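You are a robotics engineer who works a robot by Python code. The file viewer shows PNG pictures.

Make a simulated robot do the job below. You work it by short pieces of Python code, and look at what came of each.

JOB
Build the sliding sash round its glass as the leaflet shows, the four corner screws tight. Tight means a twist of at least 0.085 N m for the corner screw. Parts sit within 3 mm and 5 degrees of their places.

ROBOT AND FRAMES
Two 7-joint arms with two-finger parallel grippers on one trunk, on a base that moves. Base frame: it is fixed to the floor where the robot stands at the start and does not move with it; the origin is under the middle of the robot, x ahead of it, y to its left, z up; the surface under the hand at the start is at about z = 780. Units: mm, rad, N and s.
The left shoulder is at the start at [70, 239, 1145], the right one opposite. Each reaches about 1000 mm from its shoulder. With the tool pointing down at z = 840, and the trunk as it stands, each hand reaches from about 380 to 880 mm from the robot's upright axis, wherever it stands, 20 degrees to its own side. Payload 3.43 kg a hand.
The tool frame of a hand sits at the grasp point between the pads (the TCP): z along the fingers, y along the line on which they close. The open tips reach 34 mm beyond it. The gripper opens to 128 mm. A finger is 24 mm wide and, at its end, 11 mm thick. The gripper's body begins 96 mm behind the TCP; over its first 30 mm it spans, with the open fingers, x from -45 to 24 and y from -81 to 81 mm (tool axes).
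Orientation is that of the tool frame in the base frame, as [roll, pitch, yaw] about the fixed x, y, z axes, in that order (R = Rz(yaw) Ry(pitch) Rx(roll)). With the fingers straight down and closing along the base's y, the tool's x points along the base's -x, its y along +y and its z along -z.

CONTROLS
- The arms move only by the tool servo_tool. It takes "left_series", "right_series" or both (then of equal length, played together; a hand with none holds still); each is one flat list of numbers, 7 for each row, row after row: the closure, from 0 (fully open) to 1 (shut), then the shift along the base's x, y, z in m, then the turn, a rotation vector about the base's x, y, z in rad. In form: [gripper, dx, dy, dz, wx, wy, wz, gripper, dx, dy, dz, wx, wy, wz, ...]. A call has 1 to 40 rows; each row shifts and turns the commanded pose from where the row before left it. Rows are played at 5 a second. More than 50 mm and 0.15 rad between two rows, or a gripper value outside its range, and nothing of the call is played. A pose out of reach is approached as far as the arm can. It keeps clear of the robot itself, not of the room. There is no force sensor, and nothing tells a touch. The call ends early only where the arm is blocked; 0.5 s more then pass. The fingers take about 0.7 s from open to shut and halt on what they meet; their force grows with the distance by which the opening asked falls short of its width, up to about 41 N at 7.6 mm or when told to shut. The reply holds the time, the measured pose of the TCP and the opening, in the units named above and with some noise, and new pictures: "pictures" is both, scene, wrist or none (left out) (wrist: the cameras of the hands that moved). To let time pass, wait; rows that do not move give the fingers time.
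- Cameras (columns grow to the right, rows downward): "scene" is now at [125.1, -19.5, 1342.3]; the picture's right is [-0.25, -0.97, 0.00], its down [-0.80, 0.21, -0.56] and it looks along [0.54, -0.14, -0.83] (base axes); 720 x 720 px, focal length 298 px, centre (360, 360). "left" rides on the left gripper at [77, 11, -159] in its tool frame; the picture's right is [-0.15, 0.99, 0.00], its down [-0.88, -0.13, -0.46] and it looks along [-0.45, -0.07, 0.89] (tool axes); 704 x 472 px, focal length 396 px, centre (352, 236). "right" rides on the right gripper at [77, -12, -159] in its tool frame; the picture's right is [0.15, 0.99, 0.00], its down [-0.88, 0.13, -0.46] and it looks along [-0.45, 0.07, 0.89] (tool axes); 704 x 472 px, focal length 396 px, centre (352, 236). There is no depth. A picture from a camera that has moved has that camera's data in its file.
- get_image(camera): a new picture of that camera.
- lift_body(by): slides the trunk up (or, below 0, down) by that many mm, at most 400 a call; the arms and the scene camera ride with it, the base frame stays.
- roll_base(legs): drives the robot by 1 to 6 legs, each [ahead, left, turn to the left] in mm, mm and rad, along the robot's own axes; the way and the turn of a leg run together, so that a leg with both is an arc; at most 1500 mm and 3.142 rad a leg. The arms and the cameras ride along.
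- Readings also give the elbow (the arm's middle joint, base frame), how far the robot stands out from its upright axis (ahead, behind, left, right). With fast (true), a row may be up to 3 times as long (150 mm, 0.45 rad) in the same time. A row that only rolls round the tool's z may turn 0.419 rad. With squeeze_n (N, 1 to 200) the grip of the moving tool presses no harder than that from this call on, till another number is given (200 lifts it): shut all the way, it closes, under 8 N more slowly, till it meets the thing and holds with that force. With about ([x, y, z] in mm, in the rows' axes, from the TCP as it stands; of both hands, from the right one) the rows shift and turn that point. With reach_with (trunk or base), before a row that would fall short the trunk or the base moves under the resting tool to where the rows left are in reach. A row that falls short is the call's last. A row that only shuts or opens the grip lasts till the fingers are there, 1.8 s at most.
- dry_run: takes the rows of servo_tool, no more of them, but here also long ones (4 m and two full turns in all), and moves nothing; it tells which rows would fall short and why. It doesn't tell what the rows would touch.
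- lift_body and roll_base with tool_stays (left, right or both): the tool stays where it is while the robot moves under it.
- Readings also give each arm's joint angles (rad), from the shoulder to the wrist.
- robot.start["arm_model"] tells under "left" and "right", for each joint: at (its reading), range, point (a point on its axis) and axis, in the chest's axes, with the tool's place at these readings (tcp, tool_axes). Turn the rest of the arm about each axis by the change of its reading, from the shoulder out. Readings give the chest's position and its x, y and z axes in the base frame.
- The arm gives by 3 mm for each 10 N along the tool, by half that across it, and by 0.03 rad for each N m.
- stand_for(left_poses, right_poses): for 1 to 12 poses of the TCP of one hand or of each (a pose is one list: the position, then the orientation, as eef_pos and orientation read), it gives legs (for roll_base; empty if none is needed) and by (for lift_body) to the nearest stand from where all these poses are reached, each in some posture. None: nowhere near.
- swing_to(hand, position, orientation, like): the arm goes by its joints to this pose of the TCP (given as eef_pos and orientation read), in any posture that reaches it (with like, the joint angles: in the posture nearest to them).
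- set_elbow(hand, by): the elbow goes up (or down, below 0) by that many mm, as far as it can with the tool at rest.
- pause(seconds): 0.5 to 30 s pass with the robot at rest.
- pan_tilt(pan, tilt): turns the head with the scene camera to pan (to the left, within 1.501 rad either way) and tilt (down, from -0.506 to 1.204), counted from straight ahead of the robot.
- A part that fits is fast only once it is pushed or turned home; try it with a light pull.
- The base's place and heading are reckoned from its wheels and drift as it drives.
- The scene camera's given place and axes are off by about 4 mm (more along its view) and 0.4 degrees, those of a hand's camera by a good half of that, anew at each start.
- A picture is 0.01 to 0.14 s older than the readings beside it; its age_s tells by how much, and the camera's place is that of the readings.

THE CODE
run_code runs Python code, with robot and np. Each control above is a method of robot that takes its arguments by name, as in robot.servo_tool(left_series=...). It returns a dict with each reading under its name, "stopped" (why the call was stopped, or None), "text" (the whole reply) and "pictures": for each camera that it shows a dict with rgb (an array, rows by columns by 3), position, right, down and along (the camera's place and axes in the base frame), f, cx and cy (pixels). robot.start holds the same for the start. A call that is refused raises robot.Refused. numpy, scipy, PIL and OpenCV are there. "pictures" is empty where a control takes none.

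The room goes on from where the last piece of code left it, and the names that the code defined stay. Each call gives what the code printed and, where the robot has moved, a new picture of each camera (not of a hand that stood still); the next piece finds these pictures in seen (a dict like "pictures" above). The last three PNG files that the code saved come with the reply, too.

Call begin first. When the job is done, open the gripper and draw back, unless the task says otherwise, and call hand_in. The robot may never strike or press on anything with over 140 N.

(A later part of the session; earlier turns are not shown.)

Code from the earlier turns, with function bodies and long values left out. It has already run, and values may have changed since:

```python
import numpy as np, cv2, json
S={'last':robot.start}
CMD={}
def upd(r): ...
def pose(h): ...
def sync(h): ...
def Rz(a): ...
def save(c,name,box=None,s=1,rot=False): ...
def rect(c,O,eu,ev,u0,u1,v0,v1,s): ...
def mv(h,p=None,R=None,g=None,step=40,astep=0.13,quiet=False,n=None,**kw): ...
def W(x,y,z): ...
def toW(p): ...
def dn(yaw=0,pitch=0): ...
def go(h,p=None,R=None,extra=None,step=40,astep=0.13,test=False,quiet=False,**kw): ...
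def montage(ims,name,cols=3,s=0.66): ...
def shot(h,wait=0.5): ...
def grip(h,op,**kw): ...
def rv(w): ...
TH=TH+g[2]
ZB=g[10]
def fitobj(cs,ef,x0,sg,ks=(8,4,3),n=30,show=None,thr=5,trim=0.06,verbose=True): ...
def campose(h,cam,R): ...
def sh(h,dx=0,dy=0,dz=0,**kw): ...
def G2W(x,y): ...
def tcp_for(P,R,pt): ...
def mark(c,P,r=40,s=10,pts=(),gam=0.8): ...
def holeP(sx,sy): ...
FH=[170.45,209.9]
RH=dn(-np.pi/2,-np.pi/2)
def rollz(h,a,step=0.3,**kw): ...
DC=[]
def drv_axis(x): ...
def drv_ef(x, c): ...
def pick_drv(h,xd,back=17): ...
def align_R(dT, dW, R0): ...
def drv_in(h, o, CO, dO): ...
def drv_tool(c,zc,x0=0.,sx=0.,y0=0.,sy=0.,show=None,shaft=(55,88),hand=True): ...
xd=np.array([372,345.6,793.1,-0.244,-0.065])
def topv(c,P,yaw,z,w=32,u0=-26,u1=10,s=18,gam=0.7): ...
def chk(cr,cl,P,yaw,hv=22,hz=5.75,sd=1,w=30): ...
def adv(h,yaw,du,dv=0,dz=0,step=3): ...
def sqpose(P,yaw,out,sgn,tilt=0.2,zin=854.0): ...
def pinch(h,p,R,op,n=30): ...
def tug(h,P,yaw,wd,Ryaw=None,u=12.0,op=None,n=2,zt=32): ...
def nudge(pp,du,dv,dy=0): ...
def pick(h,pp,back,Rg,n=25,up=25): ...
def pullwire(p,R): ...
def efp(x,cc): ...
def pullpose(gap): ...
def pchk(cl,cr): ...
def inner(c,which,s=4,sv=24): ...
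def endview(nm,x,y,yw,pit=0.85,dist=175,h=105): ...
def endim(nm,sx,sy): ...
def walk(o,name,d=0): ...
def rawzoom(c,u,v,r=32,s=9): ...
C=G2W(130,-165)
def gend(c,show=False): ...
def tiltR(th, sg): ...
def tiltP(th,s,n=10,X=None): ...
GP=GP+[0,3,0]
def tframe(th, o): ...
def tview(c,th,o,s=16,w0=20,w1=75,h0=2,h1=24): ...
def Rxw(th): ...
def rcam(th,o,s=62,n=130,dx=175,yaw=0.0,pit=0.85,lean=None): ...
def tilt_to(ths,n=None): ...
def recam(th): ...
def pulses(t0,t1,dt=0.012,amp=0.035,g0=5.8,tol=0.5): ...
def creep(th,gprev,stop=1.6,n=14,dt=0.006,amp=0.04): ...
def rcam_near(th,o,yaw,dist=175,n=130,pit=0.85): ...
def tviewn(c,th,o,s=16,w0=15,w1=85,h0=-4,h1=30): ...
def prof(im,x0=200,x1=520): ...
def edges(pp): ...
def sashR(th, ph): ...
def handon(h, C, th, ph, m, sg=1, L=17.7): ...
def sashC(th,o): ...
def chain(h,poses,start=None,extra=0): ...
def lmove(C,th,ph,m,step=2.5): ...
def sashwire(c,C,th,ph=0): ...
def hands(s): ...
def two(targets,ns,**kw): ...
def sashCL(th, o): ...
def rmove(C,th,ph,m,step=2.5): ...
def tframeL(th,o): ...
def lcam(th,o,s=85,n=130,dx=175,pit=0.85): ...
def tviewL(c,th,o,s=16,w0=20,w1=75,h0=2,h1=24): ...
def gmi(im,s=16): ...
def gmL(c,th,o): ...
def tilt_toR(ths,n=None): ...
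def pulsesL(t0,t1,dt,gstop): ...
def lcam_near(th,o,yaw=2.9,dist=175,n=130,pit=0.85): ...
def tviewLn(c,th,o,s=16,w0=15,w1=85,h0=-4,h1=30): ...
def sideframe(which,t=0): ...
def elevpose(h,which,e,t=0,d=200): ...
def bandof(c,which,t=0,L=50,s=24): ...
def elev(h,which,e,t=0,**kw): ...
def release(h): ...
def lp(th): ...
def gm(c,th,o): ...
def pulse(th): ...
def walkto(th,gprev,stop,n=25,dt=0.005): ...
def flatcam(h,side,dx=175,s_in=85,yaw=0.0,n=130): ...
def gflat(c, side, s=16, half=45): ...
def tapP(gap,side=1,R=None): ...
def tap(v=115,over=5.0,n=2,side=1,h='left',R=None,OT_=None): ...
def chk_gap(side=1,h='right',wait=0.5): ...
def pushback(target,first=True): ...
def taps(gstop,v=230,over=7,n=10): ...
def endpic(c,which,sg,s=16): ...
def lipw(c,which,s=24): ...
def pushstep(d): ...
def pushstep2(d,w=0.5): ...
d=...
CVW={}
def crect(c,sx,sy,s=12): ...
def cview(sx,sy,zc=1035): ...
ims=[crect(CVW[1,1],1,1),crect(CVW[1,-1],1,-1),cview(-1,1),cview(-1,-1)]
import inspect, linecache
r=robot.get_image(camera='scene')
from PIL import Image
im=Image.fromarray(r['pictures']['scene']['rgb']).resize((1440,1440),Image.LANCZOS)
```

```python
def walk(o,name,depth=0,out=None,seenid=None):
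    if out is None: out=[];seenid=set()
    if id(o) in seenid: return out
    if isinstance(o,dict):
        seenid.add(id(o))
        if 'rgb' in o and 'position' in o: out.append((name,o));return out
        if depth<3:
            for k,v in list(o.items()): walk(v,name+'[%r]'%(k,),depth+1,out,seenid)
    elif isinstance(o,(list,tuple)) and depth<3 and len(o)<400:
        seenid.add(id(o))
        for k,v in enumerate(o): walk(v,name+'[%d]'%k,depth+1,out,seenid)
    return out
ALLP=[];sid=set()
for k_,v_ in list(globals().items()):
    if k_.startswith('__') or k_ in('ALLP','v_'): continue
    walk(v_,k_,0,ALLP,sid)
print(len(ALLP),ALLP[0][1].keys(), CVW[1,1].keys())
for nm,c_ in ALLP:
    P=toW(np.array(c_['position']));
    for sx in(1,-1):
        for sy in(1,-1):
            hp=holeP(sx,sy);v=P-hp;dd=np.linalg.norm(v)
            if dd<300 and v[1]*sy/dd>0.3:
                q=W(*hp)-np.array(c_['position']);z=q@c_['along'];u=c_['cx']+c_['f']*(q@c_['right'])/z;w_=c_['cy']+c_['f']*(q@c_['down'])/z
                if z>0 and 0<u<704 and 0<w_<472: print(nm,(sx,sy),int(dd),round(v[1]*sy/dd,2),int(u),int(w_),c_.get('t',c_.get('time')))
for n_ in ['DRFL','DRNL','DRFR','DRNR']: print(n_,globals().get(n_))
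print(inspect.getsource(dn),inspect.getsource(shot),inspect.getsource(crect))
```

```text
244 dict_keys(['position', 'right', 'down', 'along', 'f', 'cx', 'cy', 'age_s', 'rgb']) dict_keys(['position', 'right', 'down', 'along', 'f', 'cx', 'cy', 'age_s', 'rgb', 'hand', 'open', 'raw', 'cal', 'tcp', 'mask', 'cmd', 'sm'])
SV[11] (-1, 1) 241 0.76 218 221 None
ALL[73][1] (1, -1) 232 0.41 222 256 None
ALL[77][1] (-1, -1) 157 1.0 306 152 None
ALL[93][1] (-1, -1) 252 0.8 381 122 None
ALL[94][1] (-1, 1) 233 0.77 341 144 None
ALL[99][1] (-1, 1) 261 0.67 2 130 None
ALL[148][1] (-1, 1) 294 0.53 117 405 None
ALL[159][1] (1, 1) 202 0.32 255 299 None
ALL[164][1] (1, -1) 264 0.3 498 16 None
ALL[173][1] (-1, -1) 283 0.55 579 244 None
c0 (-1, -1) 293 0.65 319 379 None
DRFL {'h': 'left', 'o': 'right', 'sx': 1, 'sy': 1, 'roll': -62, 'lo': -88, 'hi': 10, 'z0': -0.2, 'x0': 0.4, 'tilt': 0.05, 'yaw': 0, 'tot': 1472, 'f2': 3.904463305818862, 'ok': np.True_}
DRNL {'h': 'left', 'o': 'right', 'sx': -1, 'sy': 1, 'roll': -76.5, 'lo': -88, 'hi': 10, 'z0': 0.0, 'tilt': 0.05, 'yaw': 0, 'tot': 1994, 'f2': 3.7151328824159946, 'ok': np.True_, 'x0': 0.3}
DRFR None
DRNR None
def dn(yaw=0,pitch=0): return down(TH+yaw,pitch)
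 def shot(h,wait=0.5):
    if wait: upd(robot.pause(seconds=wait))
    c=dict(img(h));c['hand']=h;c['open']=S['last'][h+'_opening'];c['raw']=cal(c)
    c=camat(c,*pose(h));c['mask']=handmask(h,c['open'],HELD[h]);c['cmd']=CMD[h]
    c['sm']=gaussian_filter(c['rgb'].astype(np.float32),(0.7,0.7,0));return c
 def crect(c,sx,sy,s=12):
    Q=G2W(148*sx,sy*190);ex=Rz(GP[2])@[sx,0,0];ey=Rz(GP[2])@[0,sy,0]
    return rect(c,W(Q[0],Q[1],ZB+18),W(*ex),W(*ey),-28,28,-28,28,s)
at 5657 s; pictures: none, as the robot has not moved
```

```python
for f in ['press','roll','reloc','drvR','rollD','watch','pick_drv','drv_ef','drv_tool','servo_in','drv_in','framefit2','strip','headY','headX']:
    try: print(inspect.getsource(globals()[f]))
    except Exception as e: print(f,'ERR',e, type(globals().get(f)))
r=upd(robot.pause(seconds=0.5));print(r['text'])
print(toW(r['chest position']),GP,TH)
import re
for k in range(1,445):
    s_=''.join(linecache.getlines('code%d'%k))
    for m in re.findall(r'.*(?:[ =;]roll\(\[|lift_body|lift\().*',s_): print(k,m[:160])
```

```text
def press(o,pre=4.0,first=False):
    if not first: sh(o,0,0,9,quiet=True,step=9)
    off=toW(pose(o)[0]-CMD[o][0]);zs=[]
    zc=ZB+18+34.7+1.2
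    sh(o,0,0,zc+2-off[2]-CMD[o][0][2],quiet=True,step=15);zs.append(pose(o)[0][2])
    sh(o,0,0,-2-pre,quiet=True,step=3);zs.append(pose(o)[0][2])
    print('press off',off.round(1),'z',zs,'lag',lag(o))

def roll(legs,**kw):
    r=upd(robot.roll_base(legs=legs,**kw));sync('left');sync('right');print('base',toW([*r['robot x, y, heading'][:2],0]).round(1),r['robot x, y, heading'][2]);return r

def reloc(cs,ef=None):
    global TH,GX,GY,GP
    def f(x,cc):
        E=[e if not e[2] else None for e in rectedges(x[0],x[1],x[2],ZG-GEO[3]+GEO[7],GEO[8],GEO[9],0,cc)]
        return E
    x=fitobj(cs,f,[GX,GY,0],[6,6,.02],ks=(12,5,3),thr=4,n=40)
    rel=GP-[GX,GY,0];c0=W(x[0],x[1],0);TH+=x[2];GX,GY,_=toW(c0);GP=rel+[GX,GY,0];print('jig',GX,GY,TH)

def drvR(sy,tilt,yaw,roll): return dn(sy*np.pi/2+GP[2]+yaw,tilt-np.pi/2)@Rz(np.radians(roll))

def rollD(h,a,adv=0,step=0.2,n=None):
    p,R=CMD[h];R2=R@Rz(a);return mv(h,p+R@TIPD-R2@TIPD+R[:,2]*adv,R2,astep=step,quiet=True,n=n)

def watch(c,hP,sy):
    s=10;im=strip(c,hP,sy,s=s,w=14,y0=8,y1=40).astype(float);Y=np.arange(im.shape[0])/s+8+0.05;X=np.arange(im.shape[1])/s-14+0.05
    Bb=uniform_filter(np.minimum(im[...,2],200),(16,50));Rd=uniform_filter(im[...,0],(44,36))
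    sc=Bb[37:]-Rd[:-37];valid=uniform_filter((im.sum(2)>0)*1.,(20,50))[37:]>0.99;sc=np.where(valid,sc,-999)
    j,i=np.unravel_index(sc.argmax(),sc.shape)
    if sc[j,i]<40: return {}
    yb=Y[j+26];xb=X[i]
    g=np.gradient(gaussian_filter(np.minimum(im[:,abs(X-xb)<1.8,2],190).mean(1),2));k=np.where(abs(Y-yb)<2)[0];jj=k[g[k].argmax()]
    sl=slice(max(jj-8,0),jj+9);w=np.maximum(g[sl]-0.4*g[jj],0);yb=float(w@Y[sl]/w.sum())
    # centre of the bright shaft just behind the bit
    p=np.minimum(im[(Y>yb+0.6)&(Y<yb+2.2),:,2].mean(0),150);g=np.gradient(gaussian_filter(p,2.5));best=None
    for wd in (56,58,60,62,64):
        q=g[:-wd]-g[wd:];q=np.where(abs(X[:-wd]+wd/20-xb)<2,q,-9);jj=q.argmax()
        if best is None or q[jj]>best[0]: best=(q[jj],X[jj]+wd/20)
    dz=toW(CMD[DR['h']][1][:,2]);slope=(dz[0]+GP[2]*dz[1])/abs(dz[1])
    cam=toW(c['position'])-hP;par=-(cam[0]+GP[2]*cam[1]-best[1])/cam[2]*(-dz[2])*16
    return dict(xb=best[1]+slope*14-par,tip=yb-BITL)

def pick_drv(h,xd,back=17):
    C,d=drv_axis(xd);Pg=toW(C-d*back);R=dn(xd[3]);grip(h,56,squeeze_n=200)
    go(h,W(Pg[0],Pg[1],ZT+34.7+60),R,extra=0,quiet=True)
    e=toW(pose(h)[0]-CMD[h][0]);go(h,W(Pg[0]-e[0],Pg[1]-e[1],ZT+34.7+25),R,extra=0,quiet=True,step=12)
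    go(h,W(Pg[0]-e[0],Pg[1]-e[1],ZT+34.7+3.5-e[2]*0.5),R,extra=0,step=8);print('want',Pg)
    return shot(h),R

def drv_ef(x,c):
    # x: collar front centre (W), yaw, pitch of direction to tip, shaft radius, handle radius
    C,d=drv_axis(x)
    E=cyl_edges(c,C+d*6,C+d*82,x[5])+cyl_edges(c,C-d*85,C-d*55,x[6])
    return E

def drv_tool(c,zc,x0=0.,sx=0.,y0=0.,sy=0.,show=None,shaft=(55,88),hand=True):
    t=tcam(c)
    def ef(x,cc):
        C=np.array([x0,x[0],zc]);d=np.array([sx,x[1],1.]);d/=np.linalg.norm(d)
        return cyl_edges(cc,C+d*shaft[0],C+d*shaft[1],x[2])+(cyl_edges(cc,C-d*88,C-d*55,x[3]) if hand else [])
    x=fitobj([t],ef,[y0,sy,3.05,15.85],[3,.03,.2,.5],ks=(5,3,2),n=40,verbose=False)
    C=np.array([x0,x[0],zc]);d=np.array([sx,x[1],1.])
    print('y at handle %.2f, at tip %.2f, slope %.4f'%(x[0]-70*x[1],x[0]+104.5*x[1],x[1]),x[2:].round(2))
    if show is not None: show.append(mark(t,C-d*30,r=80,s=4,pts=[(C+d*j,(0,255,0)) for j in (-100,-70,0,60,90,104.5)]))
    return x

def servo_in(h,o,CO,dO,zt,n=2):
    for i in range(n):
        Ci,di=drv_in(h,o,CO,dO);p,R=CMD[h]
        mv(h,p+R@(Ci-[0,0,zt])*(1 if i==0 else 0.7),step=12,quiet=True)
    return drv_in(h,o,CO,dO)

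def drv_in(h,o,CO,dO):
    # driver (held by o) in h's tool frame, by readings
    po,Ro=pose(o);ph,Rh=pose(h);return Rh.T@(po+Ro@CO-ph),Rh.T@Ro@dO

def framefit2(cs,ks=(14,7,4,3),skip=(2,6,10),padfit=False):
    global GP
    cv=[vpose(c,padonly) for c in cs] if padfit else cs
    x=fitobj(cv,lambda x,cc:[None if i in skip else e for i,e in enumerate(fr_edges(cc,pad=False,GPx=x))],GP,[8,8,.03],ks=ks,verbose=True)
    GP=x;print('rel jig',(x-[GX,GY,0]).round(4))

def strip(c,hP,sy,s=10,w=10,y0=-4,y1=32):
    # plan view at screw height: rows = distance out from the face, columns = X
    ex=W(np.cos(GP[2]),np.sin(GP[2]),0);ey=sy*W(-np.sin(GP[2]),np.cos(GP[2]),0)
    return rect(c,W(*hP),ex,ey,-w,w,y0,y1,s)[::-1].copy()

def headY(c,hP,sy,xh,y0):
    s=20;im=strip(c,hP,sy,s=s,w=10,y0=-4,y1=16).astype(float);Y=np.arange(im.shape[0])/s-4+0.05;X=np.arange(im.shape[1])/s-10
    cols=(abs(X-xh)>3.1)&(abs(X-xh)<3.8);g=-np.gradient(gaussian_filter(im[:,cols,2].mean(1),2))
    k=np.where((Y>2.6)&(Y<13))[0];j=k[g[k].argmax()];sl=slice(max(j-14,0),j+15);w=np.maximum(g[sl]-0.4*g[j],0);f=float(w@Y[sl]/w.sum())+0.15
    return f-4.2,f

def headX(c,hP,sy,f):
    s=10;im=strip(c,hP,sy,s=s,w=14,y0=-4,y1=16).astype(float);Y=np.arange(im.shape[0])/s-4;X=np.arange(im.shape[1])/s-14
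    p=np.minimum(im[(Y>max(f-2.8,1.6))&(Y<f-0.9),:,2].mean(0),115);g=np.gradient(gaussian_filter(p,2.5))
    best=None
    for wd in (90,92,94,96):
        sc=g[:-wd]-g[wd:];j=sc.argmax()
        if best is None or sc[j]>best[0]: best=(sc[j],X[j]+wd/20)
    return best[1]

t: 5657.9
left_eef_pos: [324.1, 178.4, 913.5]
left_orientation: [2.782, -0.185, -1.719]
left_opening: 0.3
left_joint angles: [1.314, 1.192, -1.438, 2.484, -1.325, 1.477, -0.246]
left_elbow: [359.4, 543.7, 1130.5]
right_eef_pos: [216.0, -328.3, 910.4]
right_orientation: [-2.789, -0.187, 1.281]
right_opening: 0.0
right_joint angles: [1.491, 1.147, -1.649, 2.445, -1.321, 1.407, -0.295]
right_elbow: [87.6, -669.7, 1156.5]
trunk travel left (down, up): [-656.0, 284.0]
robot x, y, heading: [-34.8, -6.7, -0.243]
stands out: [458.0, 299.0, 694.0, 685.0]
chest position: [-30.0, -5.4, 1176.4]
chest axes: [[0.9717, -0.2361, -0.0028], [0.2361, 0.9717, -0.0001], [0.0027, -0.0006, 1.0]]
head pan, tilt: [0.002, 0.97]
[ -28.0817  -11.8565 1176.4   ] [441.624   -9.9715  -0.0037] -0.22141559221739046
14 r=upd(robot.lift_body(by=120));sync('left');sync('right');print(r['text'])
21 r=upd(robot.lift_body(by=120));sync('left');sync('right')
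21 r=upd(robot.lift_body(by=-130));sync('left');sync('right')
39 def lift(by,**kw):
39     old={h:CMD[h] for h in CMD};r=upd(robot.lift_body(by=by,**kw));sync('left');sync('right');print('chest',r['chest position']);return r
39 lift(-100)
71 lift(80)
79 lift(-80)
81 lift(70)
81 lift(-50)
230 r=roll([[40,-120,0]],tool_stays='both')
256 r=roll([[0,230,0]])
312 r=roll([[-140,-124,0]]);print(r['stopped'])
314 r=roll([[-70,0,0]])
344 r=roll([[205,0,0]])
at 5658 s; pictures: scene
```

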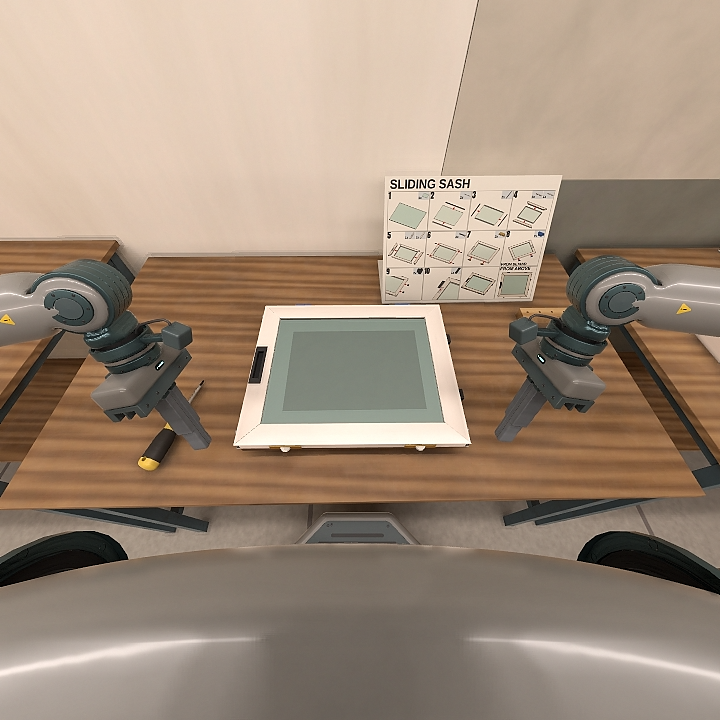

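```python
sync('left');sync('right')
GP_before=GP.copy()
go('right',W(320,-290,1000),dn(-np.pi/2,-0.2),extra=0,quiet=True)
go('left',W(320,280,1000),dn(np.pi/2,-0.1),extra=0,quiet=True)
RH=dn(-np.pi/2,-np.pi/2)
grip('right',100,squeeze_n=200);grip('left',56,squeeze_n=200)
go('right',W(400,-230,1000),dn(-np.pi/2,-0.6),extra=0,quiet=True)
go('right',W(400,-230,990),RH,extra=0);print(toW(S['last']['right_elbow']))
DC=[]
for (x_,y_,z_,yw,pt) in [(380,345,900,0.6,0.0),(400,345,885,-0.25,0)]:
    go('left',W(x_,y_,z_+60),dn(yw,pt),extra=0,quiet=True);go('left',W(x_,y_,z_),dn(yw,pt),extra=0,quiet=True);DC.append(shot('left'))
xd=fitobj(DC[1:],drv_ef,[345.7,355,795.7,-0.244,0,2.7,16.8],[0.01,4,.01,.03,.0001,.5,1],ks=(8,4,3))
C,d=drv_axis(xd)
save(np.vstack([np.hstack([mark(c,C+d*k,r=40,s=6,pts=[(C+d*j,(0,255,0)) for j in list(range(-120,101,10))+[104.5]]) for k in (-90,0,90)]) for c in DC]),'a.png')
```

```text
extra 0 right hand would fall short: row 3 (row 3: joint 4 at its end (1 is at the shoulder); short by 32.0 mm and 0.122 rad; the last pose is in reach with the trunk moved by -50.0 mm; with reach_with the robot looks for a place from which the rows are in reach)
Traceback (most recent call last):
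  File "code494", line 4, in <module>
    go('right',W(320,-290,1000),dn(-np.pi/2,-0.2),extra=0,quiet=True)
    ~~^^^^^^^^^^^^^^^^^^^^^^^^^^^^^^^^^^^^^^^^^^^^^^^^^^^^^^^^^^^^^^^
  File "code15", line 34, in go
    raise RuntimeError('not in reach')
RuntimeError: not in reach
at 5658 s; pictures: scene
```

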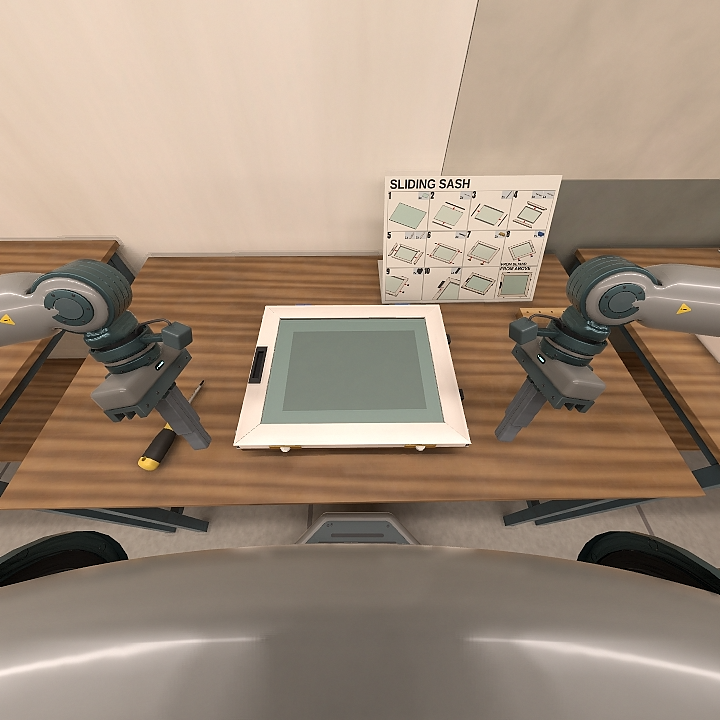

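```python
go('right',W(390,-290,980),dn(-np.pi/2,-0.2),extra=0,quiet=True)
go('left',W(390,280,980),dn(np.pi/2,-0.1),extra=0,quiet=True)
RH=dn(-np.pi/2,-np.pi/2)
grip('right',100,squeeze_n=200);grip('left',56,squeeze_n=200)
go('right',W(400,-230,1000),dn(-np.pi/2,-0.6),extra=0,quiet=True)
go('right',W(400,-230,990),RH,extra=0);print(toW(S['last']['right_elbow']))
DC=[]
for (x_,y_,z_,yw,pt) in [(390,345,900,0.6,0.0),(400,345,885,-0.25,0)]:
    go('left',W(x_,y_,z_+60),dn(yw,pt),extra=0,quiet=True);go('left',W(x_,y_,z_),dn(yw,pt),extra=0,quiet=True);DC.append(shot('left'))
xd=fitobj(DC[1:],drv_ef,[345.7,355,795.7,-0.244,0,2.7,16.8],[0.01,4,.01,.03,.0001,.5,1],ks=(8,4,3))
C,d=drv_axis(xd)
save(np.vstack([np.hstack([mark(c,C+d*k,r=40,s=6,pts=[(C+d*j,(0,255,0)) for j in list(range(-120,101,10))+[104.5]]) for k in (-90,0,90)]) for c in DC]),'a.png')
```

```text
right W [ 399.8 -232.4  989.7] err [-0.2 -2.4 -0.3] [0.001 0.006 0.001] q [ 0.84  1.31 -1.27  2.04 -0.11  0.87 -1.93] t 5665.9
[ 138.3256 -663.2128 1094.1   ]
fit [345.7    356.1407 795.7     -0.2475   0.       2.5898  16.8   ] +- [0.01  0.147 0.01  0.003 0.    0.06  1.   ] res 0.17 [(0, 0, 30), (0, 1, 30)]
at 5673 s; pictures: scene, right, left, a.png
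```

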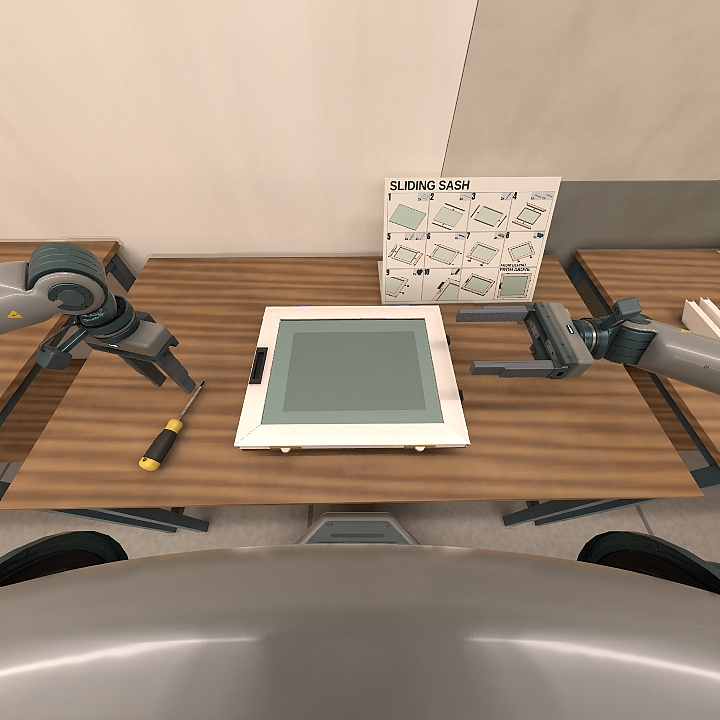

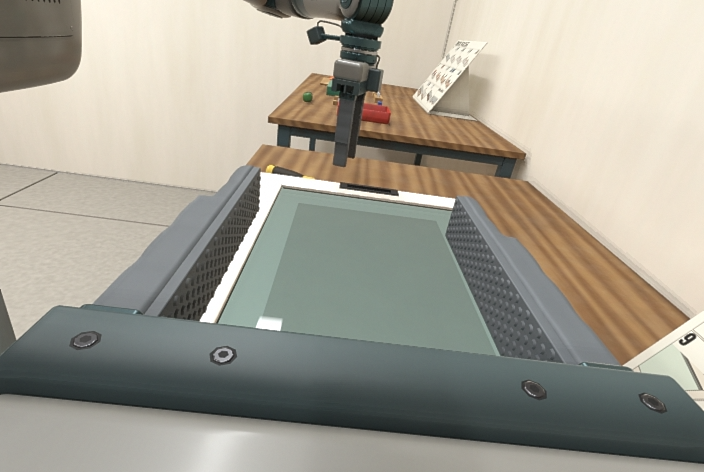

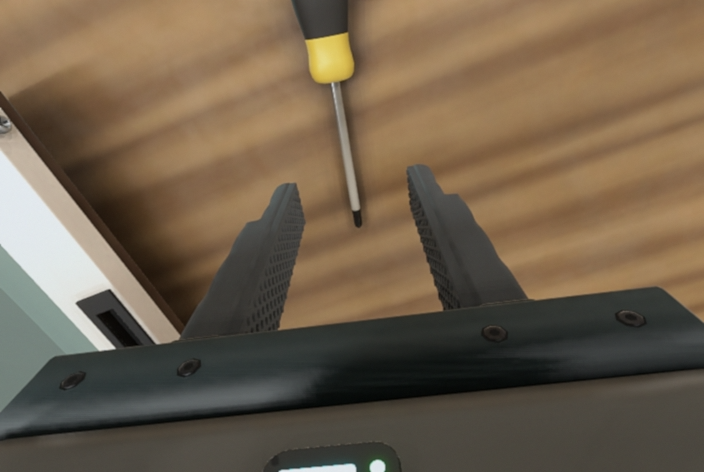

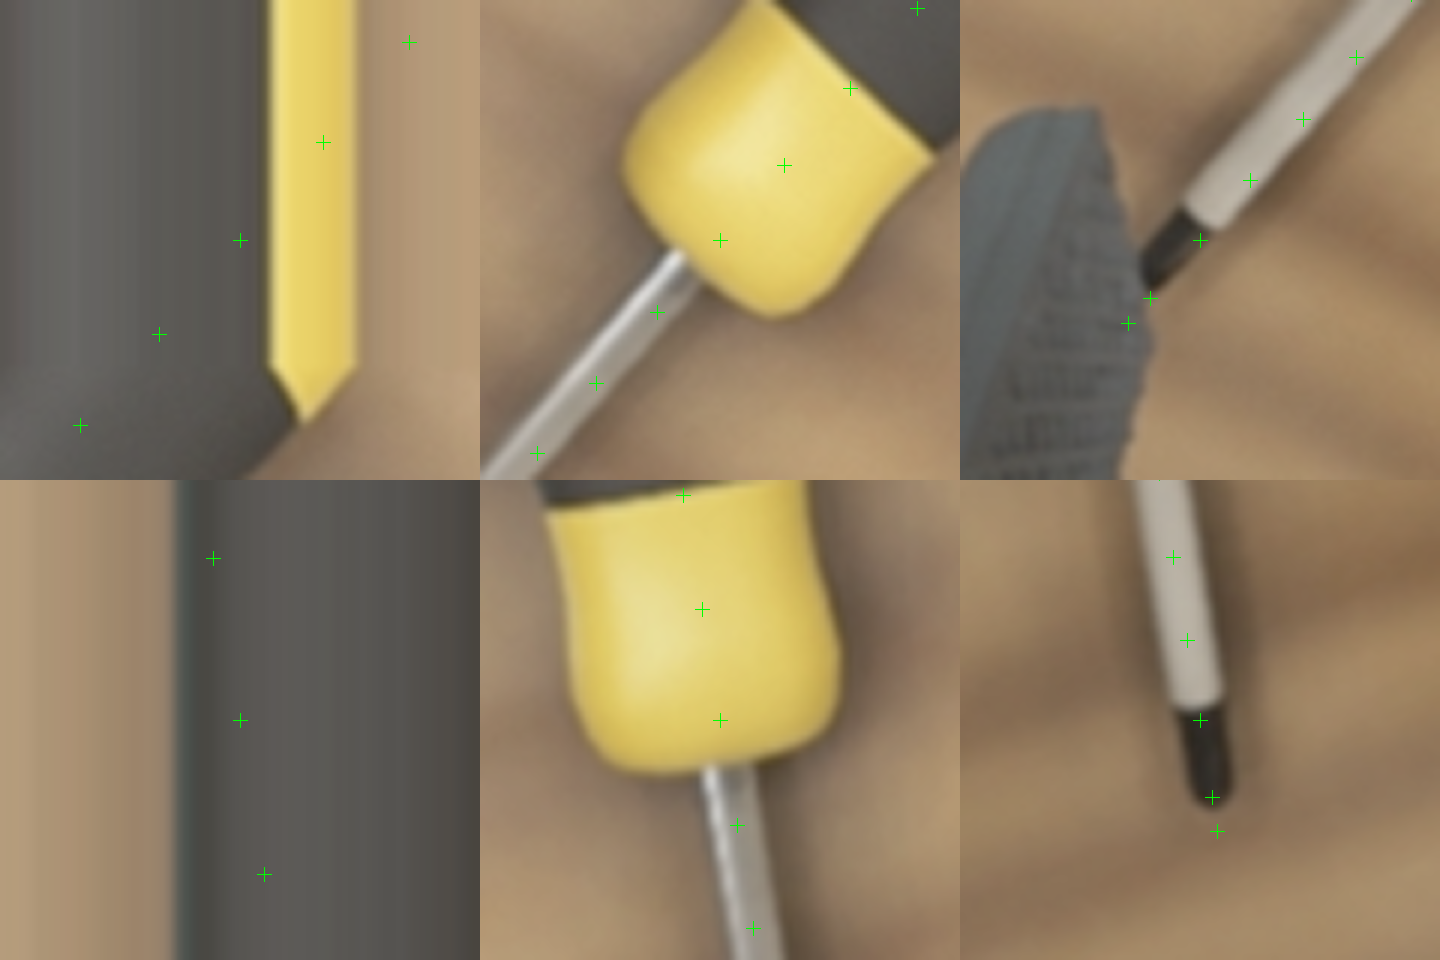

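```python
xd=fitobj(DC,drv_ef,[345.7,356,793.1,-0.2475,-0.065,2.7,16.8],[0.01,4,.01,.03,.0001,.5,1],ks=(6,4,3))
C,d=drv_axis(xd);XD_REST=xd.copy()
a_=np.hstack([mark(DC[1],C+d*k,r=40,s=5,pts=[(C+d*j,(0,255,0)) for j in list(range(-120,101,10))+[104.5]]) for k in (0,90)])
c,Rdk=pick_drv('left',xd)
save(np.vstack([a_,mark(c,C-d*30,r=100,s=4,pts=[(C+d*j,(0,255,0)) for j in range(-110,111,10)])]),'a.png')
```

```text
fit [345.7    355.5725 793.1001  -0.2408  -0.065    2.5746  16.1545] +- [0.01  0.071 0.01  0.001 0.    0.047 0.159] res 0.18 [(0, 0, 29), (0, 1, 30), (0, 2, 30), (0, 3, 4), (1, 0, 30), (1, 1, 30)]
left W [328.2 359.2 816.4] err [ 1.   1.6 -1.9] [ 0.001  0.005 -0.002] q [ 0.98  1.38 -1.37  2.44 -1.93  1.42 -2.29] t 5675.9
want [329.2255 359.6186 794.2043]
at 5676 s; pictures: scene, left, a.png
```

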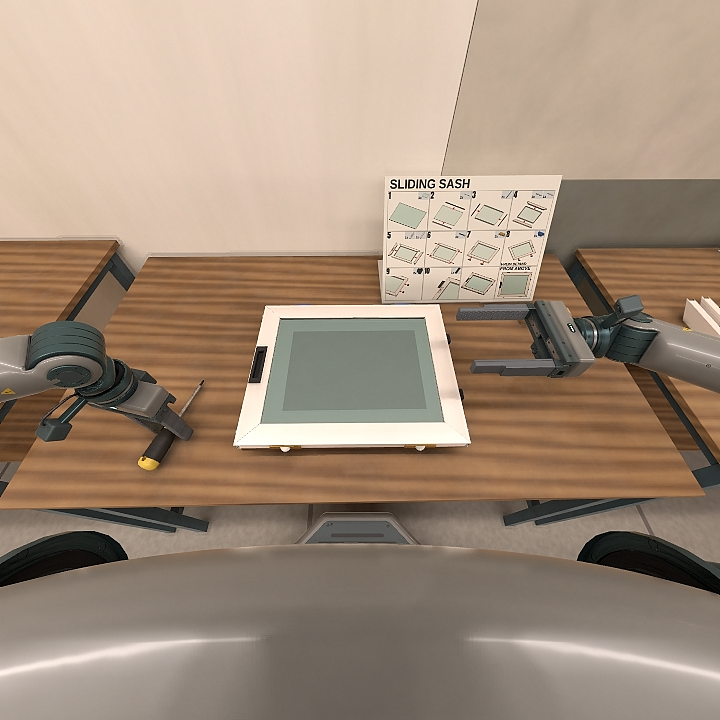

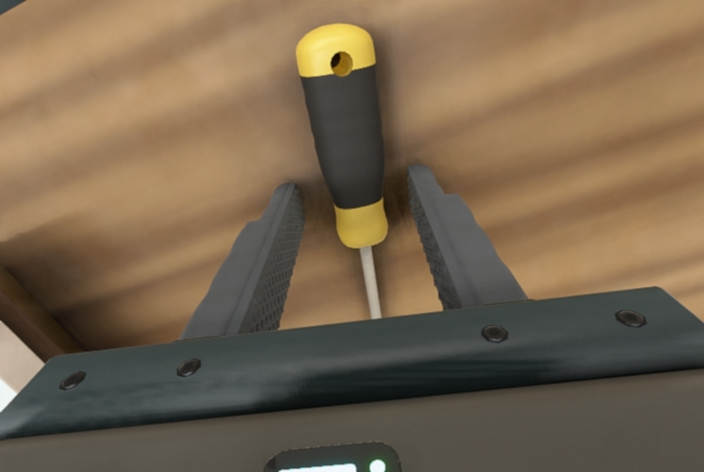

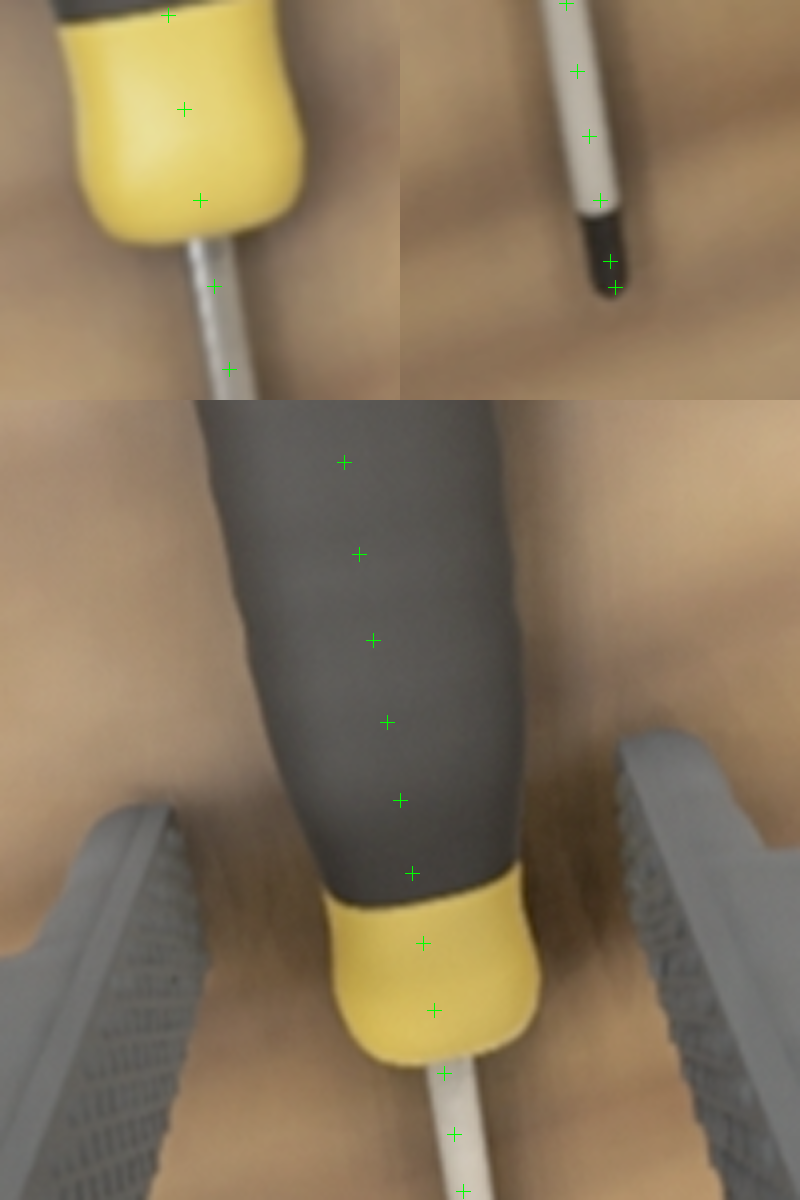

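```python
c0=c;op=grip('left',0,squeeze_n=35);upd(robot.pause(seconds=0.6));op=S['last']['left_opening'];print(op);assert 22<op<30
c1=shot('left');pL,RL=pose('left')
C=C+d*0.8
dL=RL.T@d;CL=RL.T@(C-pL);print(dL,CL)
sh('left',dz=15,step=5,quiet=True);c2=shot('left')
sh('left',40,0,120,step=25,quiet=True);c3=shot('left')
montage([cc['rgb'][0:330,230:470] for cc in (c0,c1,c2,c3)],'a.png',cols=4,s=1.5);print(c3['open'])
go('left',W(400,150,1020),dn(0),extra=0,quiet=True)
go('left',W(400,-100,1020),dn(0),extra=0)
cr=shot('right');cl=shot('left',0)
CL[1]=0;dL[1]=0
pL,RL=cl['tcp'];C=pL+RL@CL;d=RL@dL
save(np.hstack([mark(cr,C+d*k,r=45,s=6,pts=[(C+d*j,(0,255,0)) for j in list(range(-120,101,10))+[104.5]]) for k in (-75,10,85)]),'b.png')
```

```text
28.5
[-0.9984  0.0032  0.057 ] [-20.3245   2.3677  24.9939]
28.5
left W [ 399.1 -100.2 1017.2] err [-0.9 -0.2 -2.8] [-0.001  0.001 -0.004] q [ 1.62  0.1  -1.39  1.96 -1.46  1.73 -1.25] t 5686.5
at 5687 s; pictures: scene, right, left, a.png, b.png
```

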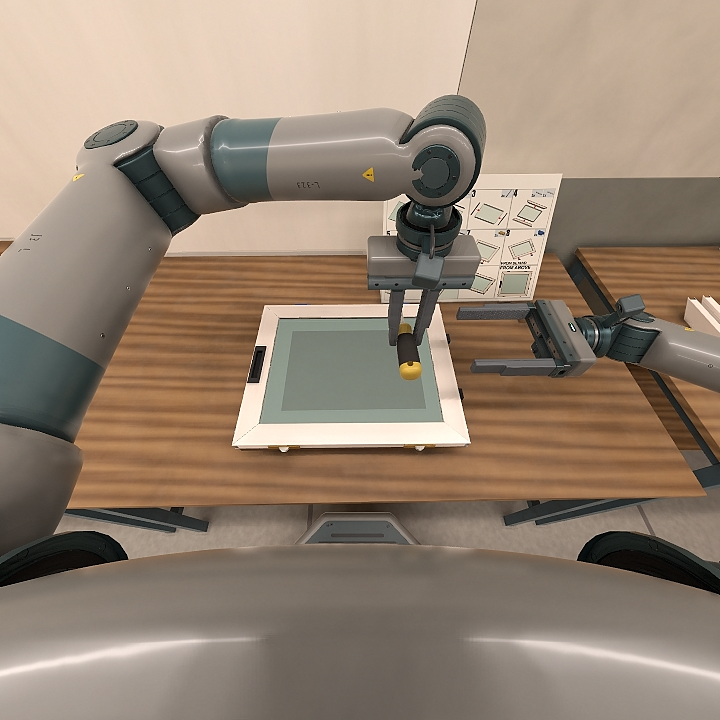

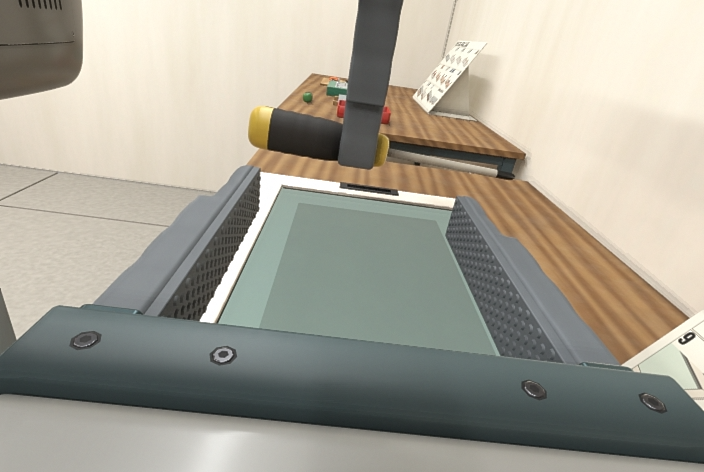

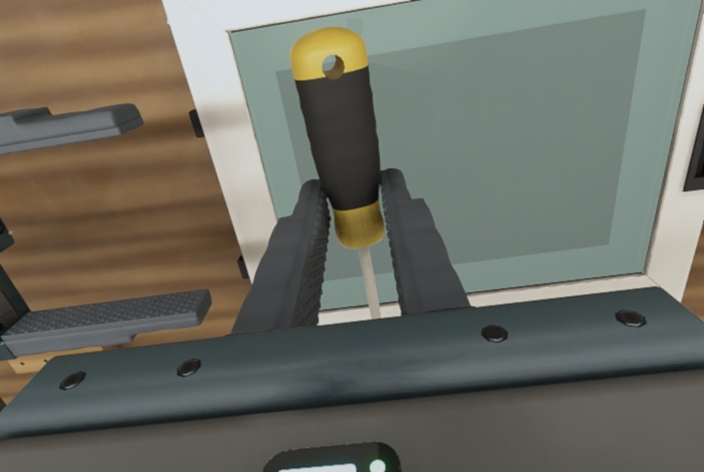

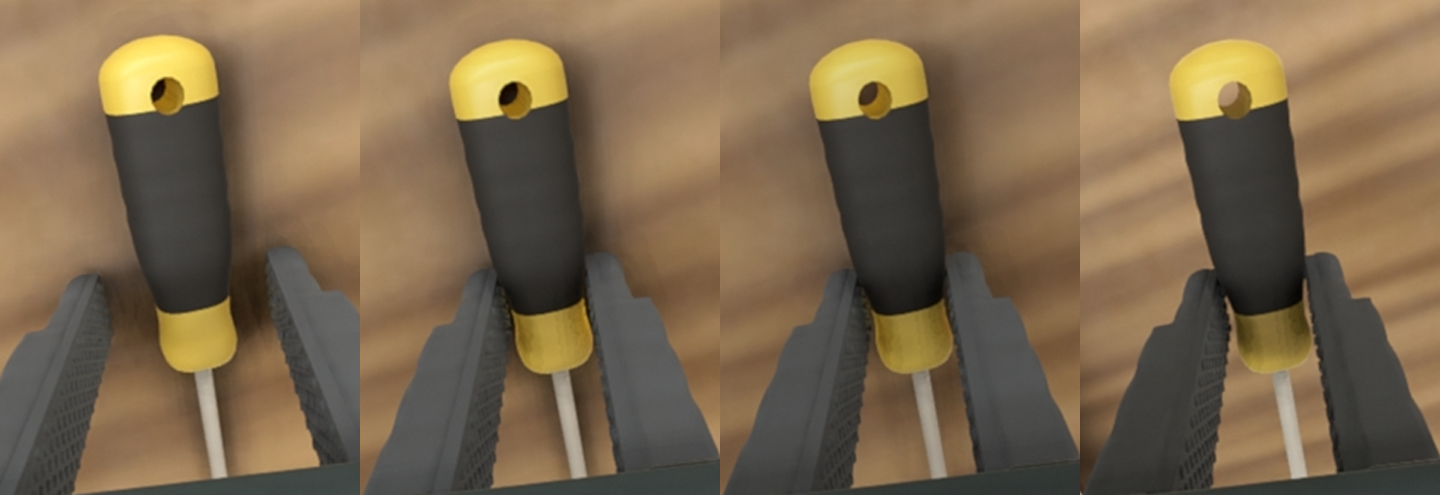

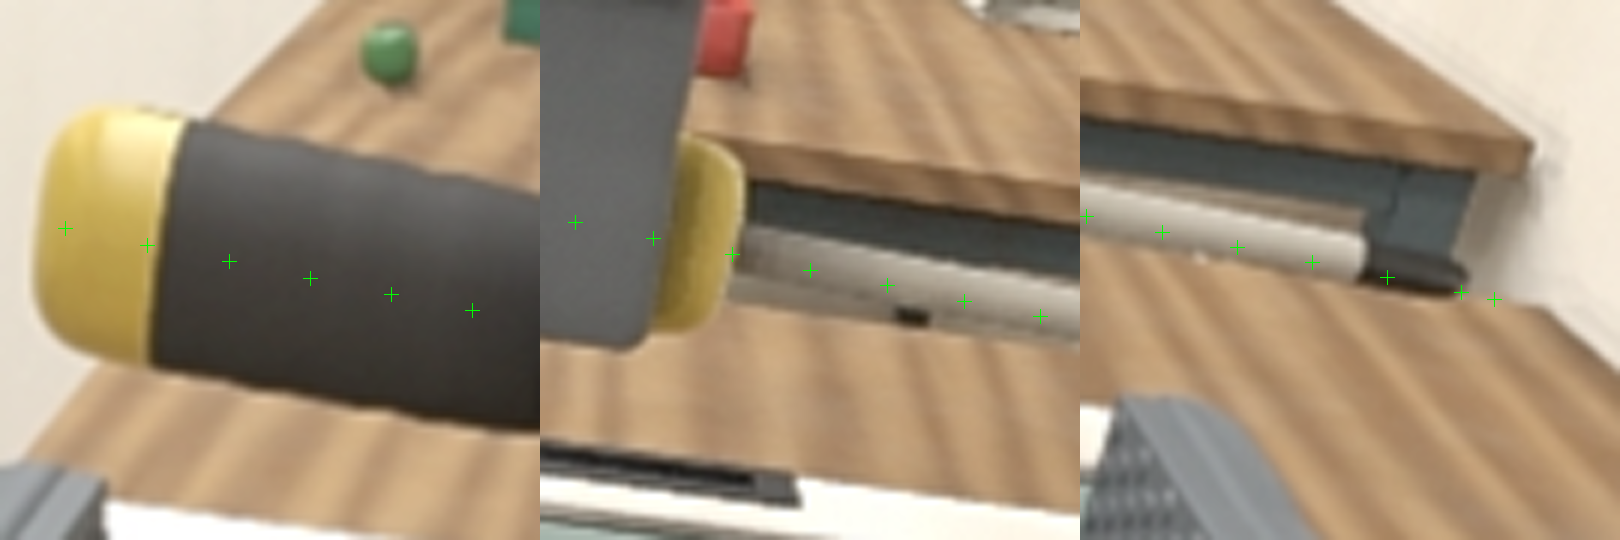

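```python
CL=np.array([-20.0,0,23.9]);dL=np.array([-1,0,0.045]);dL/=np.linalg.norm(dL)
RLh=align_R(dL,W(0,1,0),dn(np.pi/2));Cw=np.array([400,20,975.])
go('left',W(400,30,1020),dn(0),extra=0,quiet=True)
go('left',tcp_for(Cw,RLh,CL),RLh,extra=0)
grip('right',56)
go('right',W(*(Cw+[0,-73-80,0])),RH,extra=0)
Cr,dr=drv_in('right','left',CL,dL);print(Cr,dr)
p,R=CMD['right'];e=R@np.r_[Cr[:2]-dr[:2]*80,0]
mv('right',p+e*0.8+W(0,40,0),step=15,quiet=True);print(drv_in('right','left',CL,dL))
sh('right',dy=40,step=10,quiet=True);print(drv_in('right','left',CL,dL))
cr=shot('right');cl=shot('left',0)
ims=[];Cr,dr=drv_in('right','left',CL,dL)
x=drv_tool(cr,Cr[2],x0=Cr[0],show=ims)
pL,RL=pose('left');C=pL+RL@CL;d=RL@dL
ims.append(mark(cl,C-d*50,r=80,s=4,pts=[(C+d*j,(0,255,0)) for j in (-100,-70,0)]))
save(np.hstack(ims),'a.png')
```

```text
left W [400.5   0.7 997.4] err [ 0.5  1.7 -0.6] [-0.     0.004 -0.001] q [ 1.65  0.32 -1.48  2.15 -1.44  1.66  0.28] t 5692.1
right W [ 400.2 -133.4  974. ] err [ 0.2 -0.4 -1. ] [ 0.003  0.007 -0.001] q [ 0.87  1.13 -1.32  2.15 -0.2   0.59 -1.87] t 5694.6
[  0.3668  -0.1195 155.1181] [-0.0025  0.0009  1.    ]
(array([ -1.1323,   0.9371, 116.9818]), array([-0.0022,  0.0019,  1.    ]))
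(array([-0.6455, -0.0627, 76.5121]), array([-0.0016, -0.0002,  1.    ]))
y at handle 1.97, at tip -2.76, slope -0.0271 [ 2.9  16.32]
at 5697 s; pictures: scene, right, left, a.png
```

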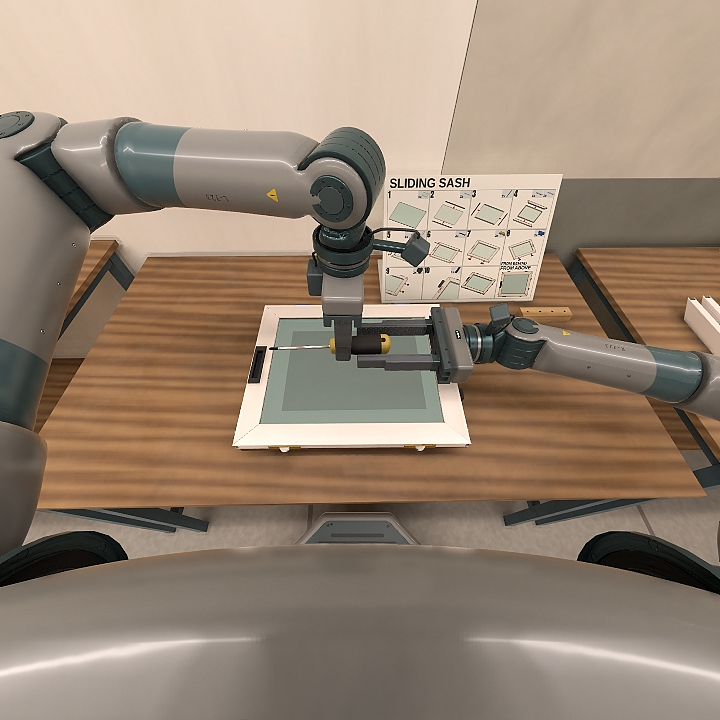

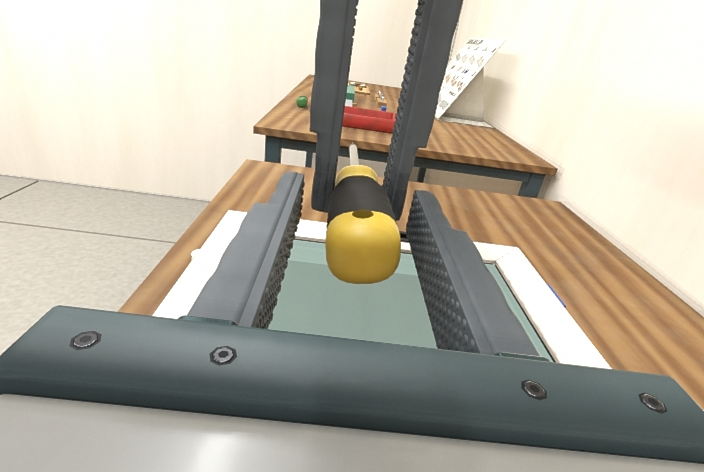

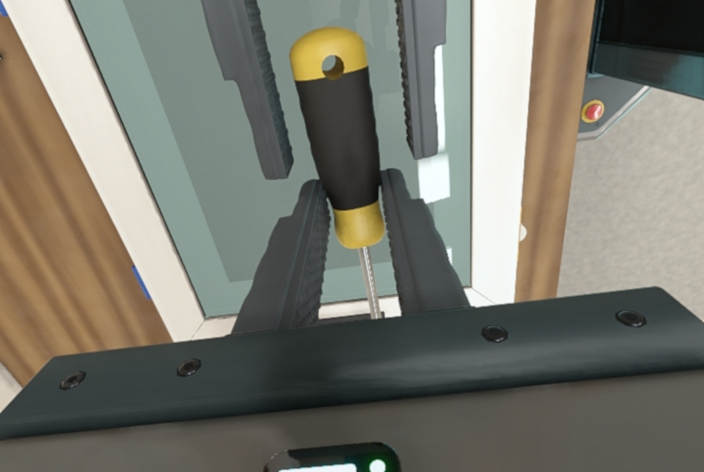

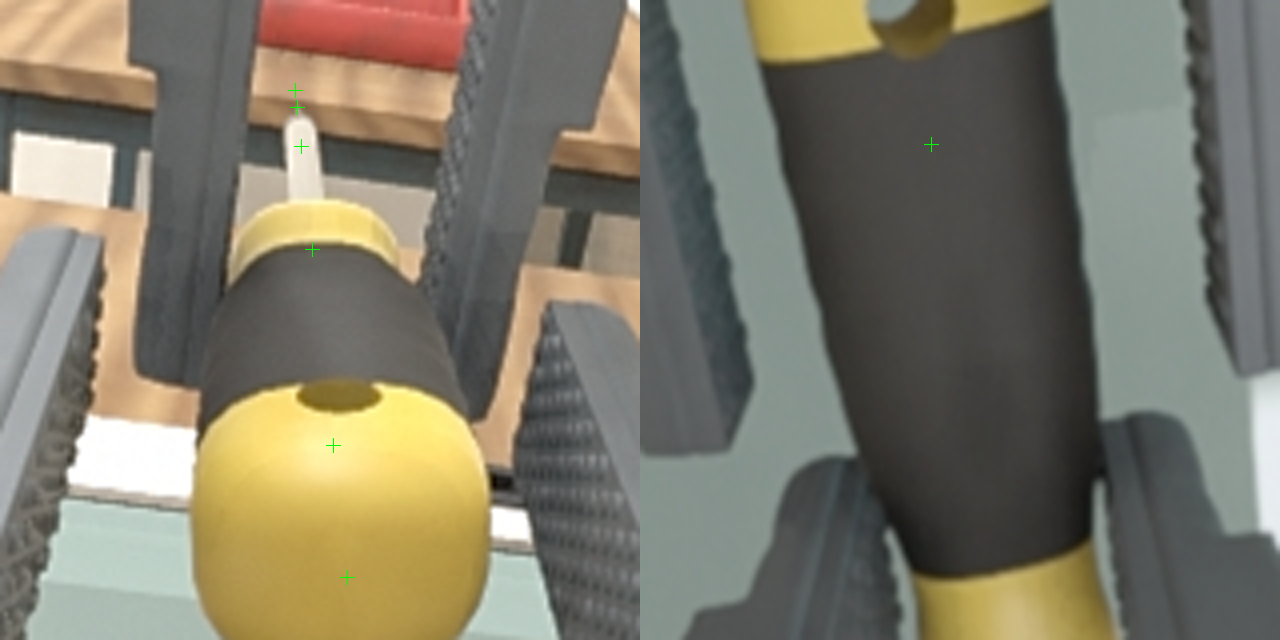

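```python
pr,Rr=cr['tcp'];pl,Rl=pose('left')
CL=Rl.T@(pr+Rr@np.array([Cr[0],x[0],Cr[2]])-pl);dL=Rl.T@Rr@np.array([dr[0],x[1],1.]);dL/=np.linalg.norm(dL);print(CL,dL)
def line_up(h,o,CO,dO,zt,n=2):
    for i in range(n):
        Ci,di=drv_in(h,o,CO,dO);p,R=CMD[h];g=1 if i==0 else 0.6
        Rc=align_R(np.array([0,0,1.]),np.array([g*di[0],g*di[1],1.])/np.linalg.norm([g*di[0],g*di[1],1.]),np.eye(3))
        tgt=Ci-di*zt
        mv(h,p+R@tgt*g,R@Rc,step=6,quiet=True)
    return drv_in(h,o,CO,dO)
print(line_up('right','left',CL,dL,73))
ims=[];cr=shot('right');Cr,dr=drv_in('right','left',CL,dL);x=drv_tool(cr,Cr[2],x0=Cr[0],show=ims)
rollz('right',np.pi/2,step=0.2)
print(line_up('right','left',CL,dL,73,n=1))
cr2=shot('right');Cr,dr=drv_in('right','left',CL,dL);x2=drv_tool(cr2,Cr[2],x0=Cr[0],y0=Cr[1],show=ims,shaft=(70,88))
save(np.hstack(ims),'a.png')
```

```text
[-20.       0.0639  23.8997] [-0.9986  0.028   0.0448]
(array([ 0.1029,  0.8329, 72.803 ]), array([-0.0035, -0.0011,  1.    ]))
y at handle 0.15, at tip 0.21, slope 0.0003 [ 2.9  16.42]
(array([ 1.0051,  0.4456, 72.9812]), array([-0.0039,  0.0016,  1.    ]))
y at handle 1.22, at tip 7.30, slope 0.0348 [ 3.05 15.41]
at 5702 s; pictures: scene, right, a.png
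```

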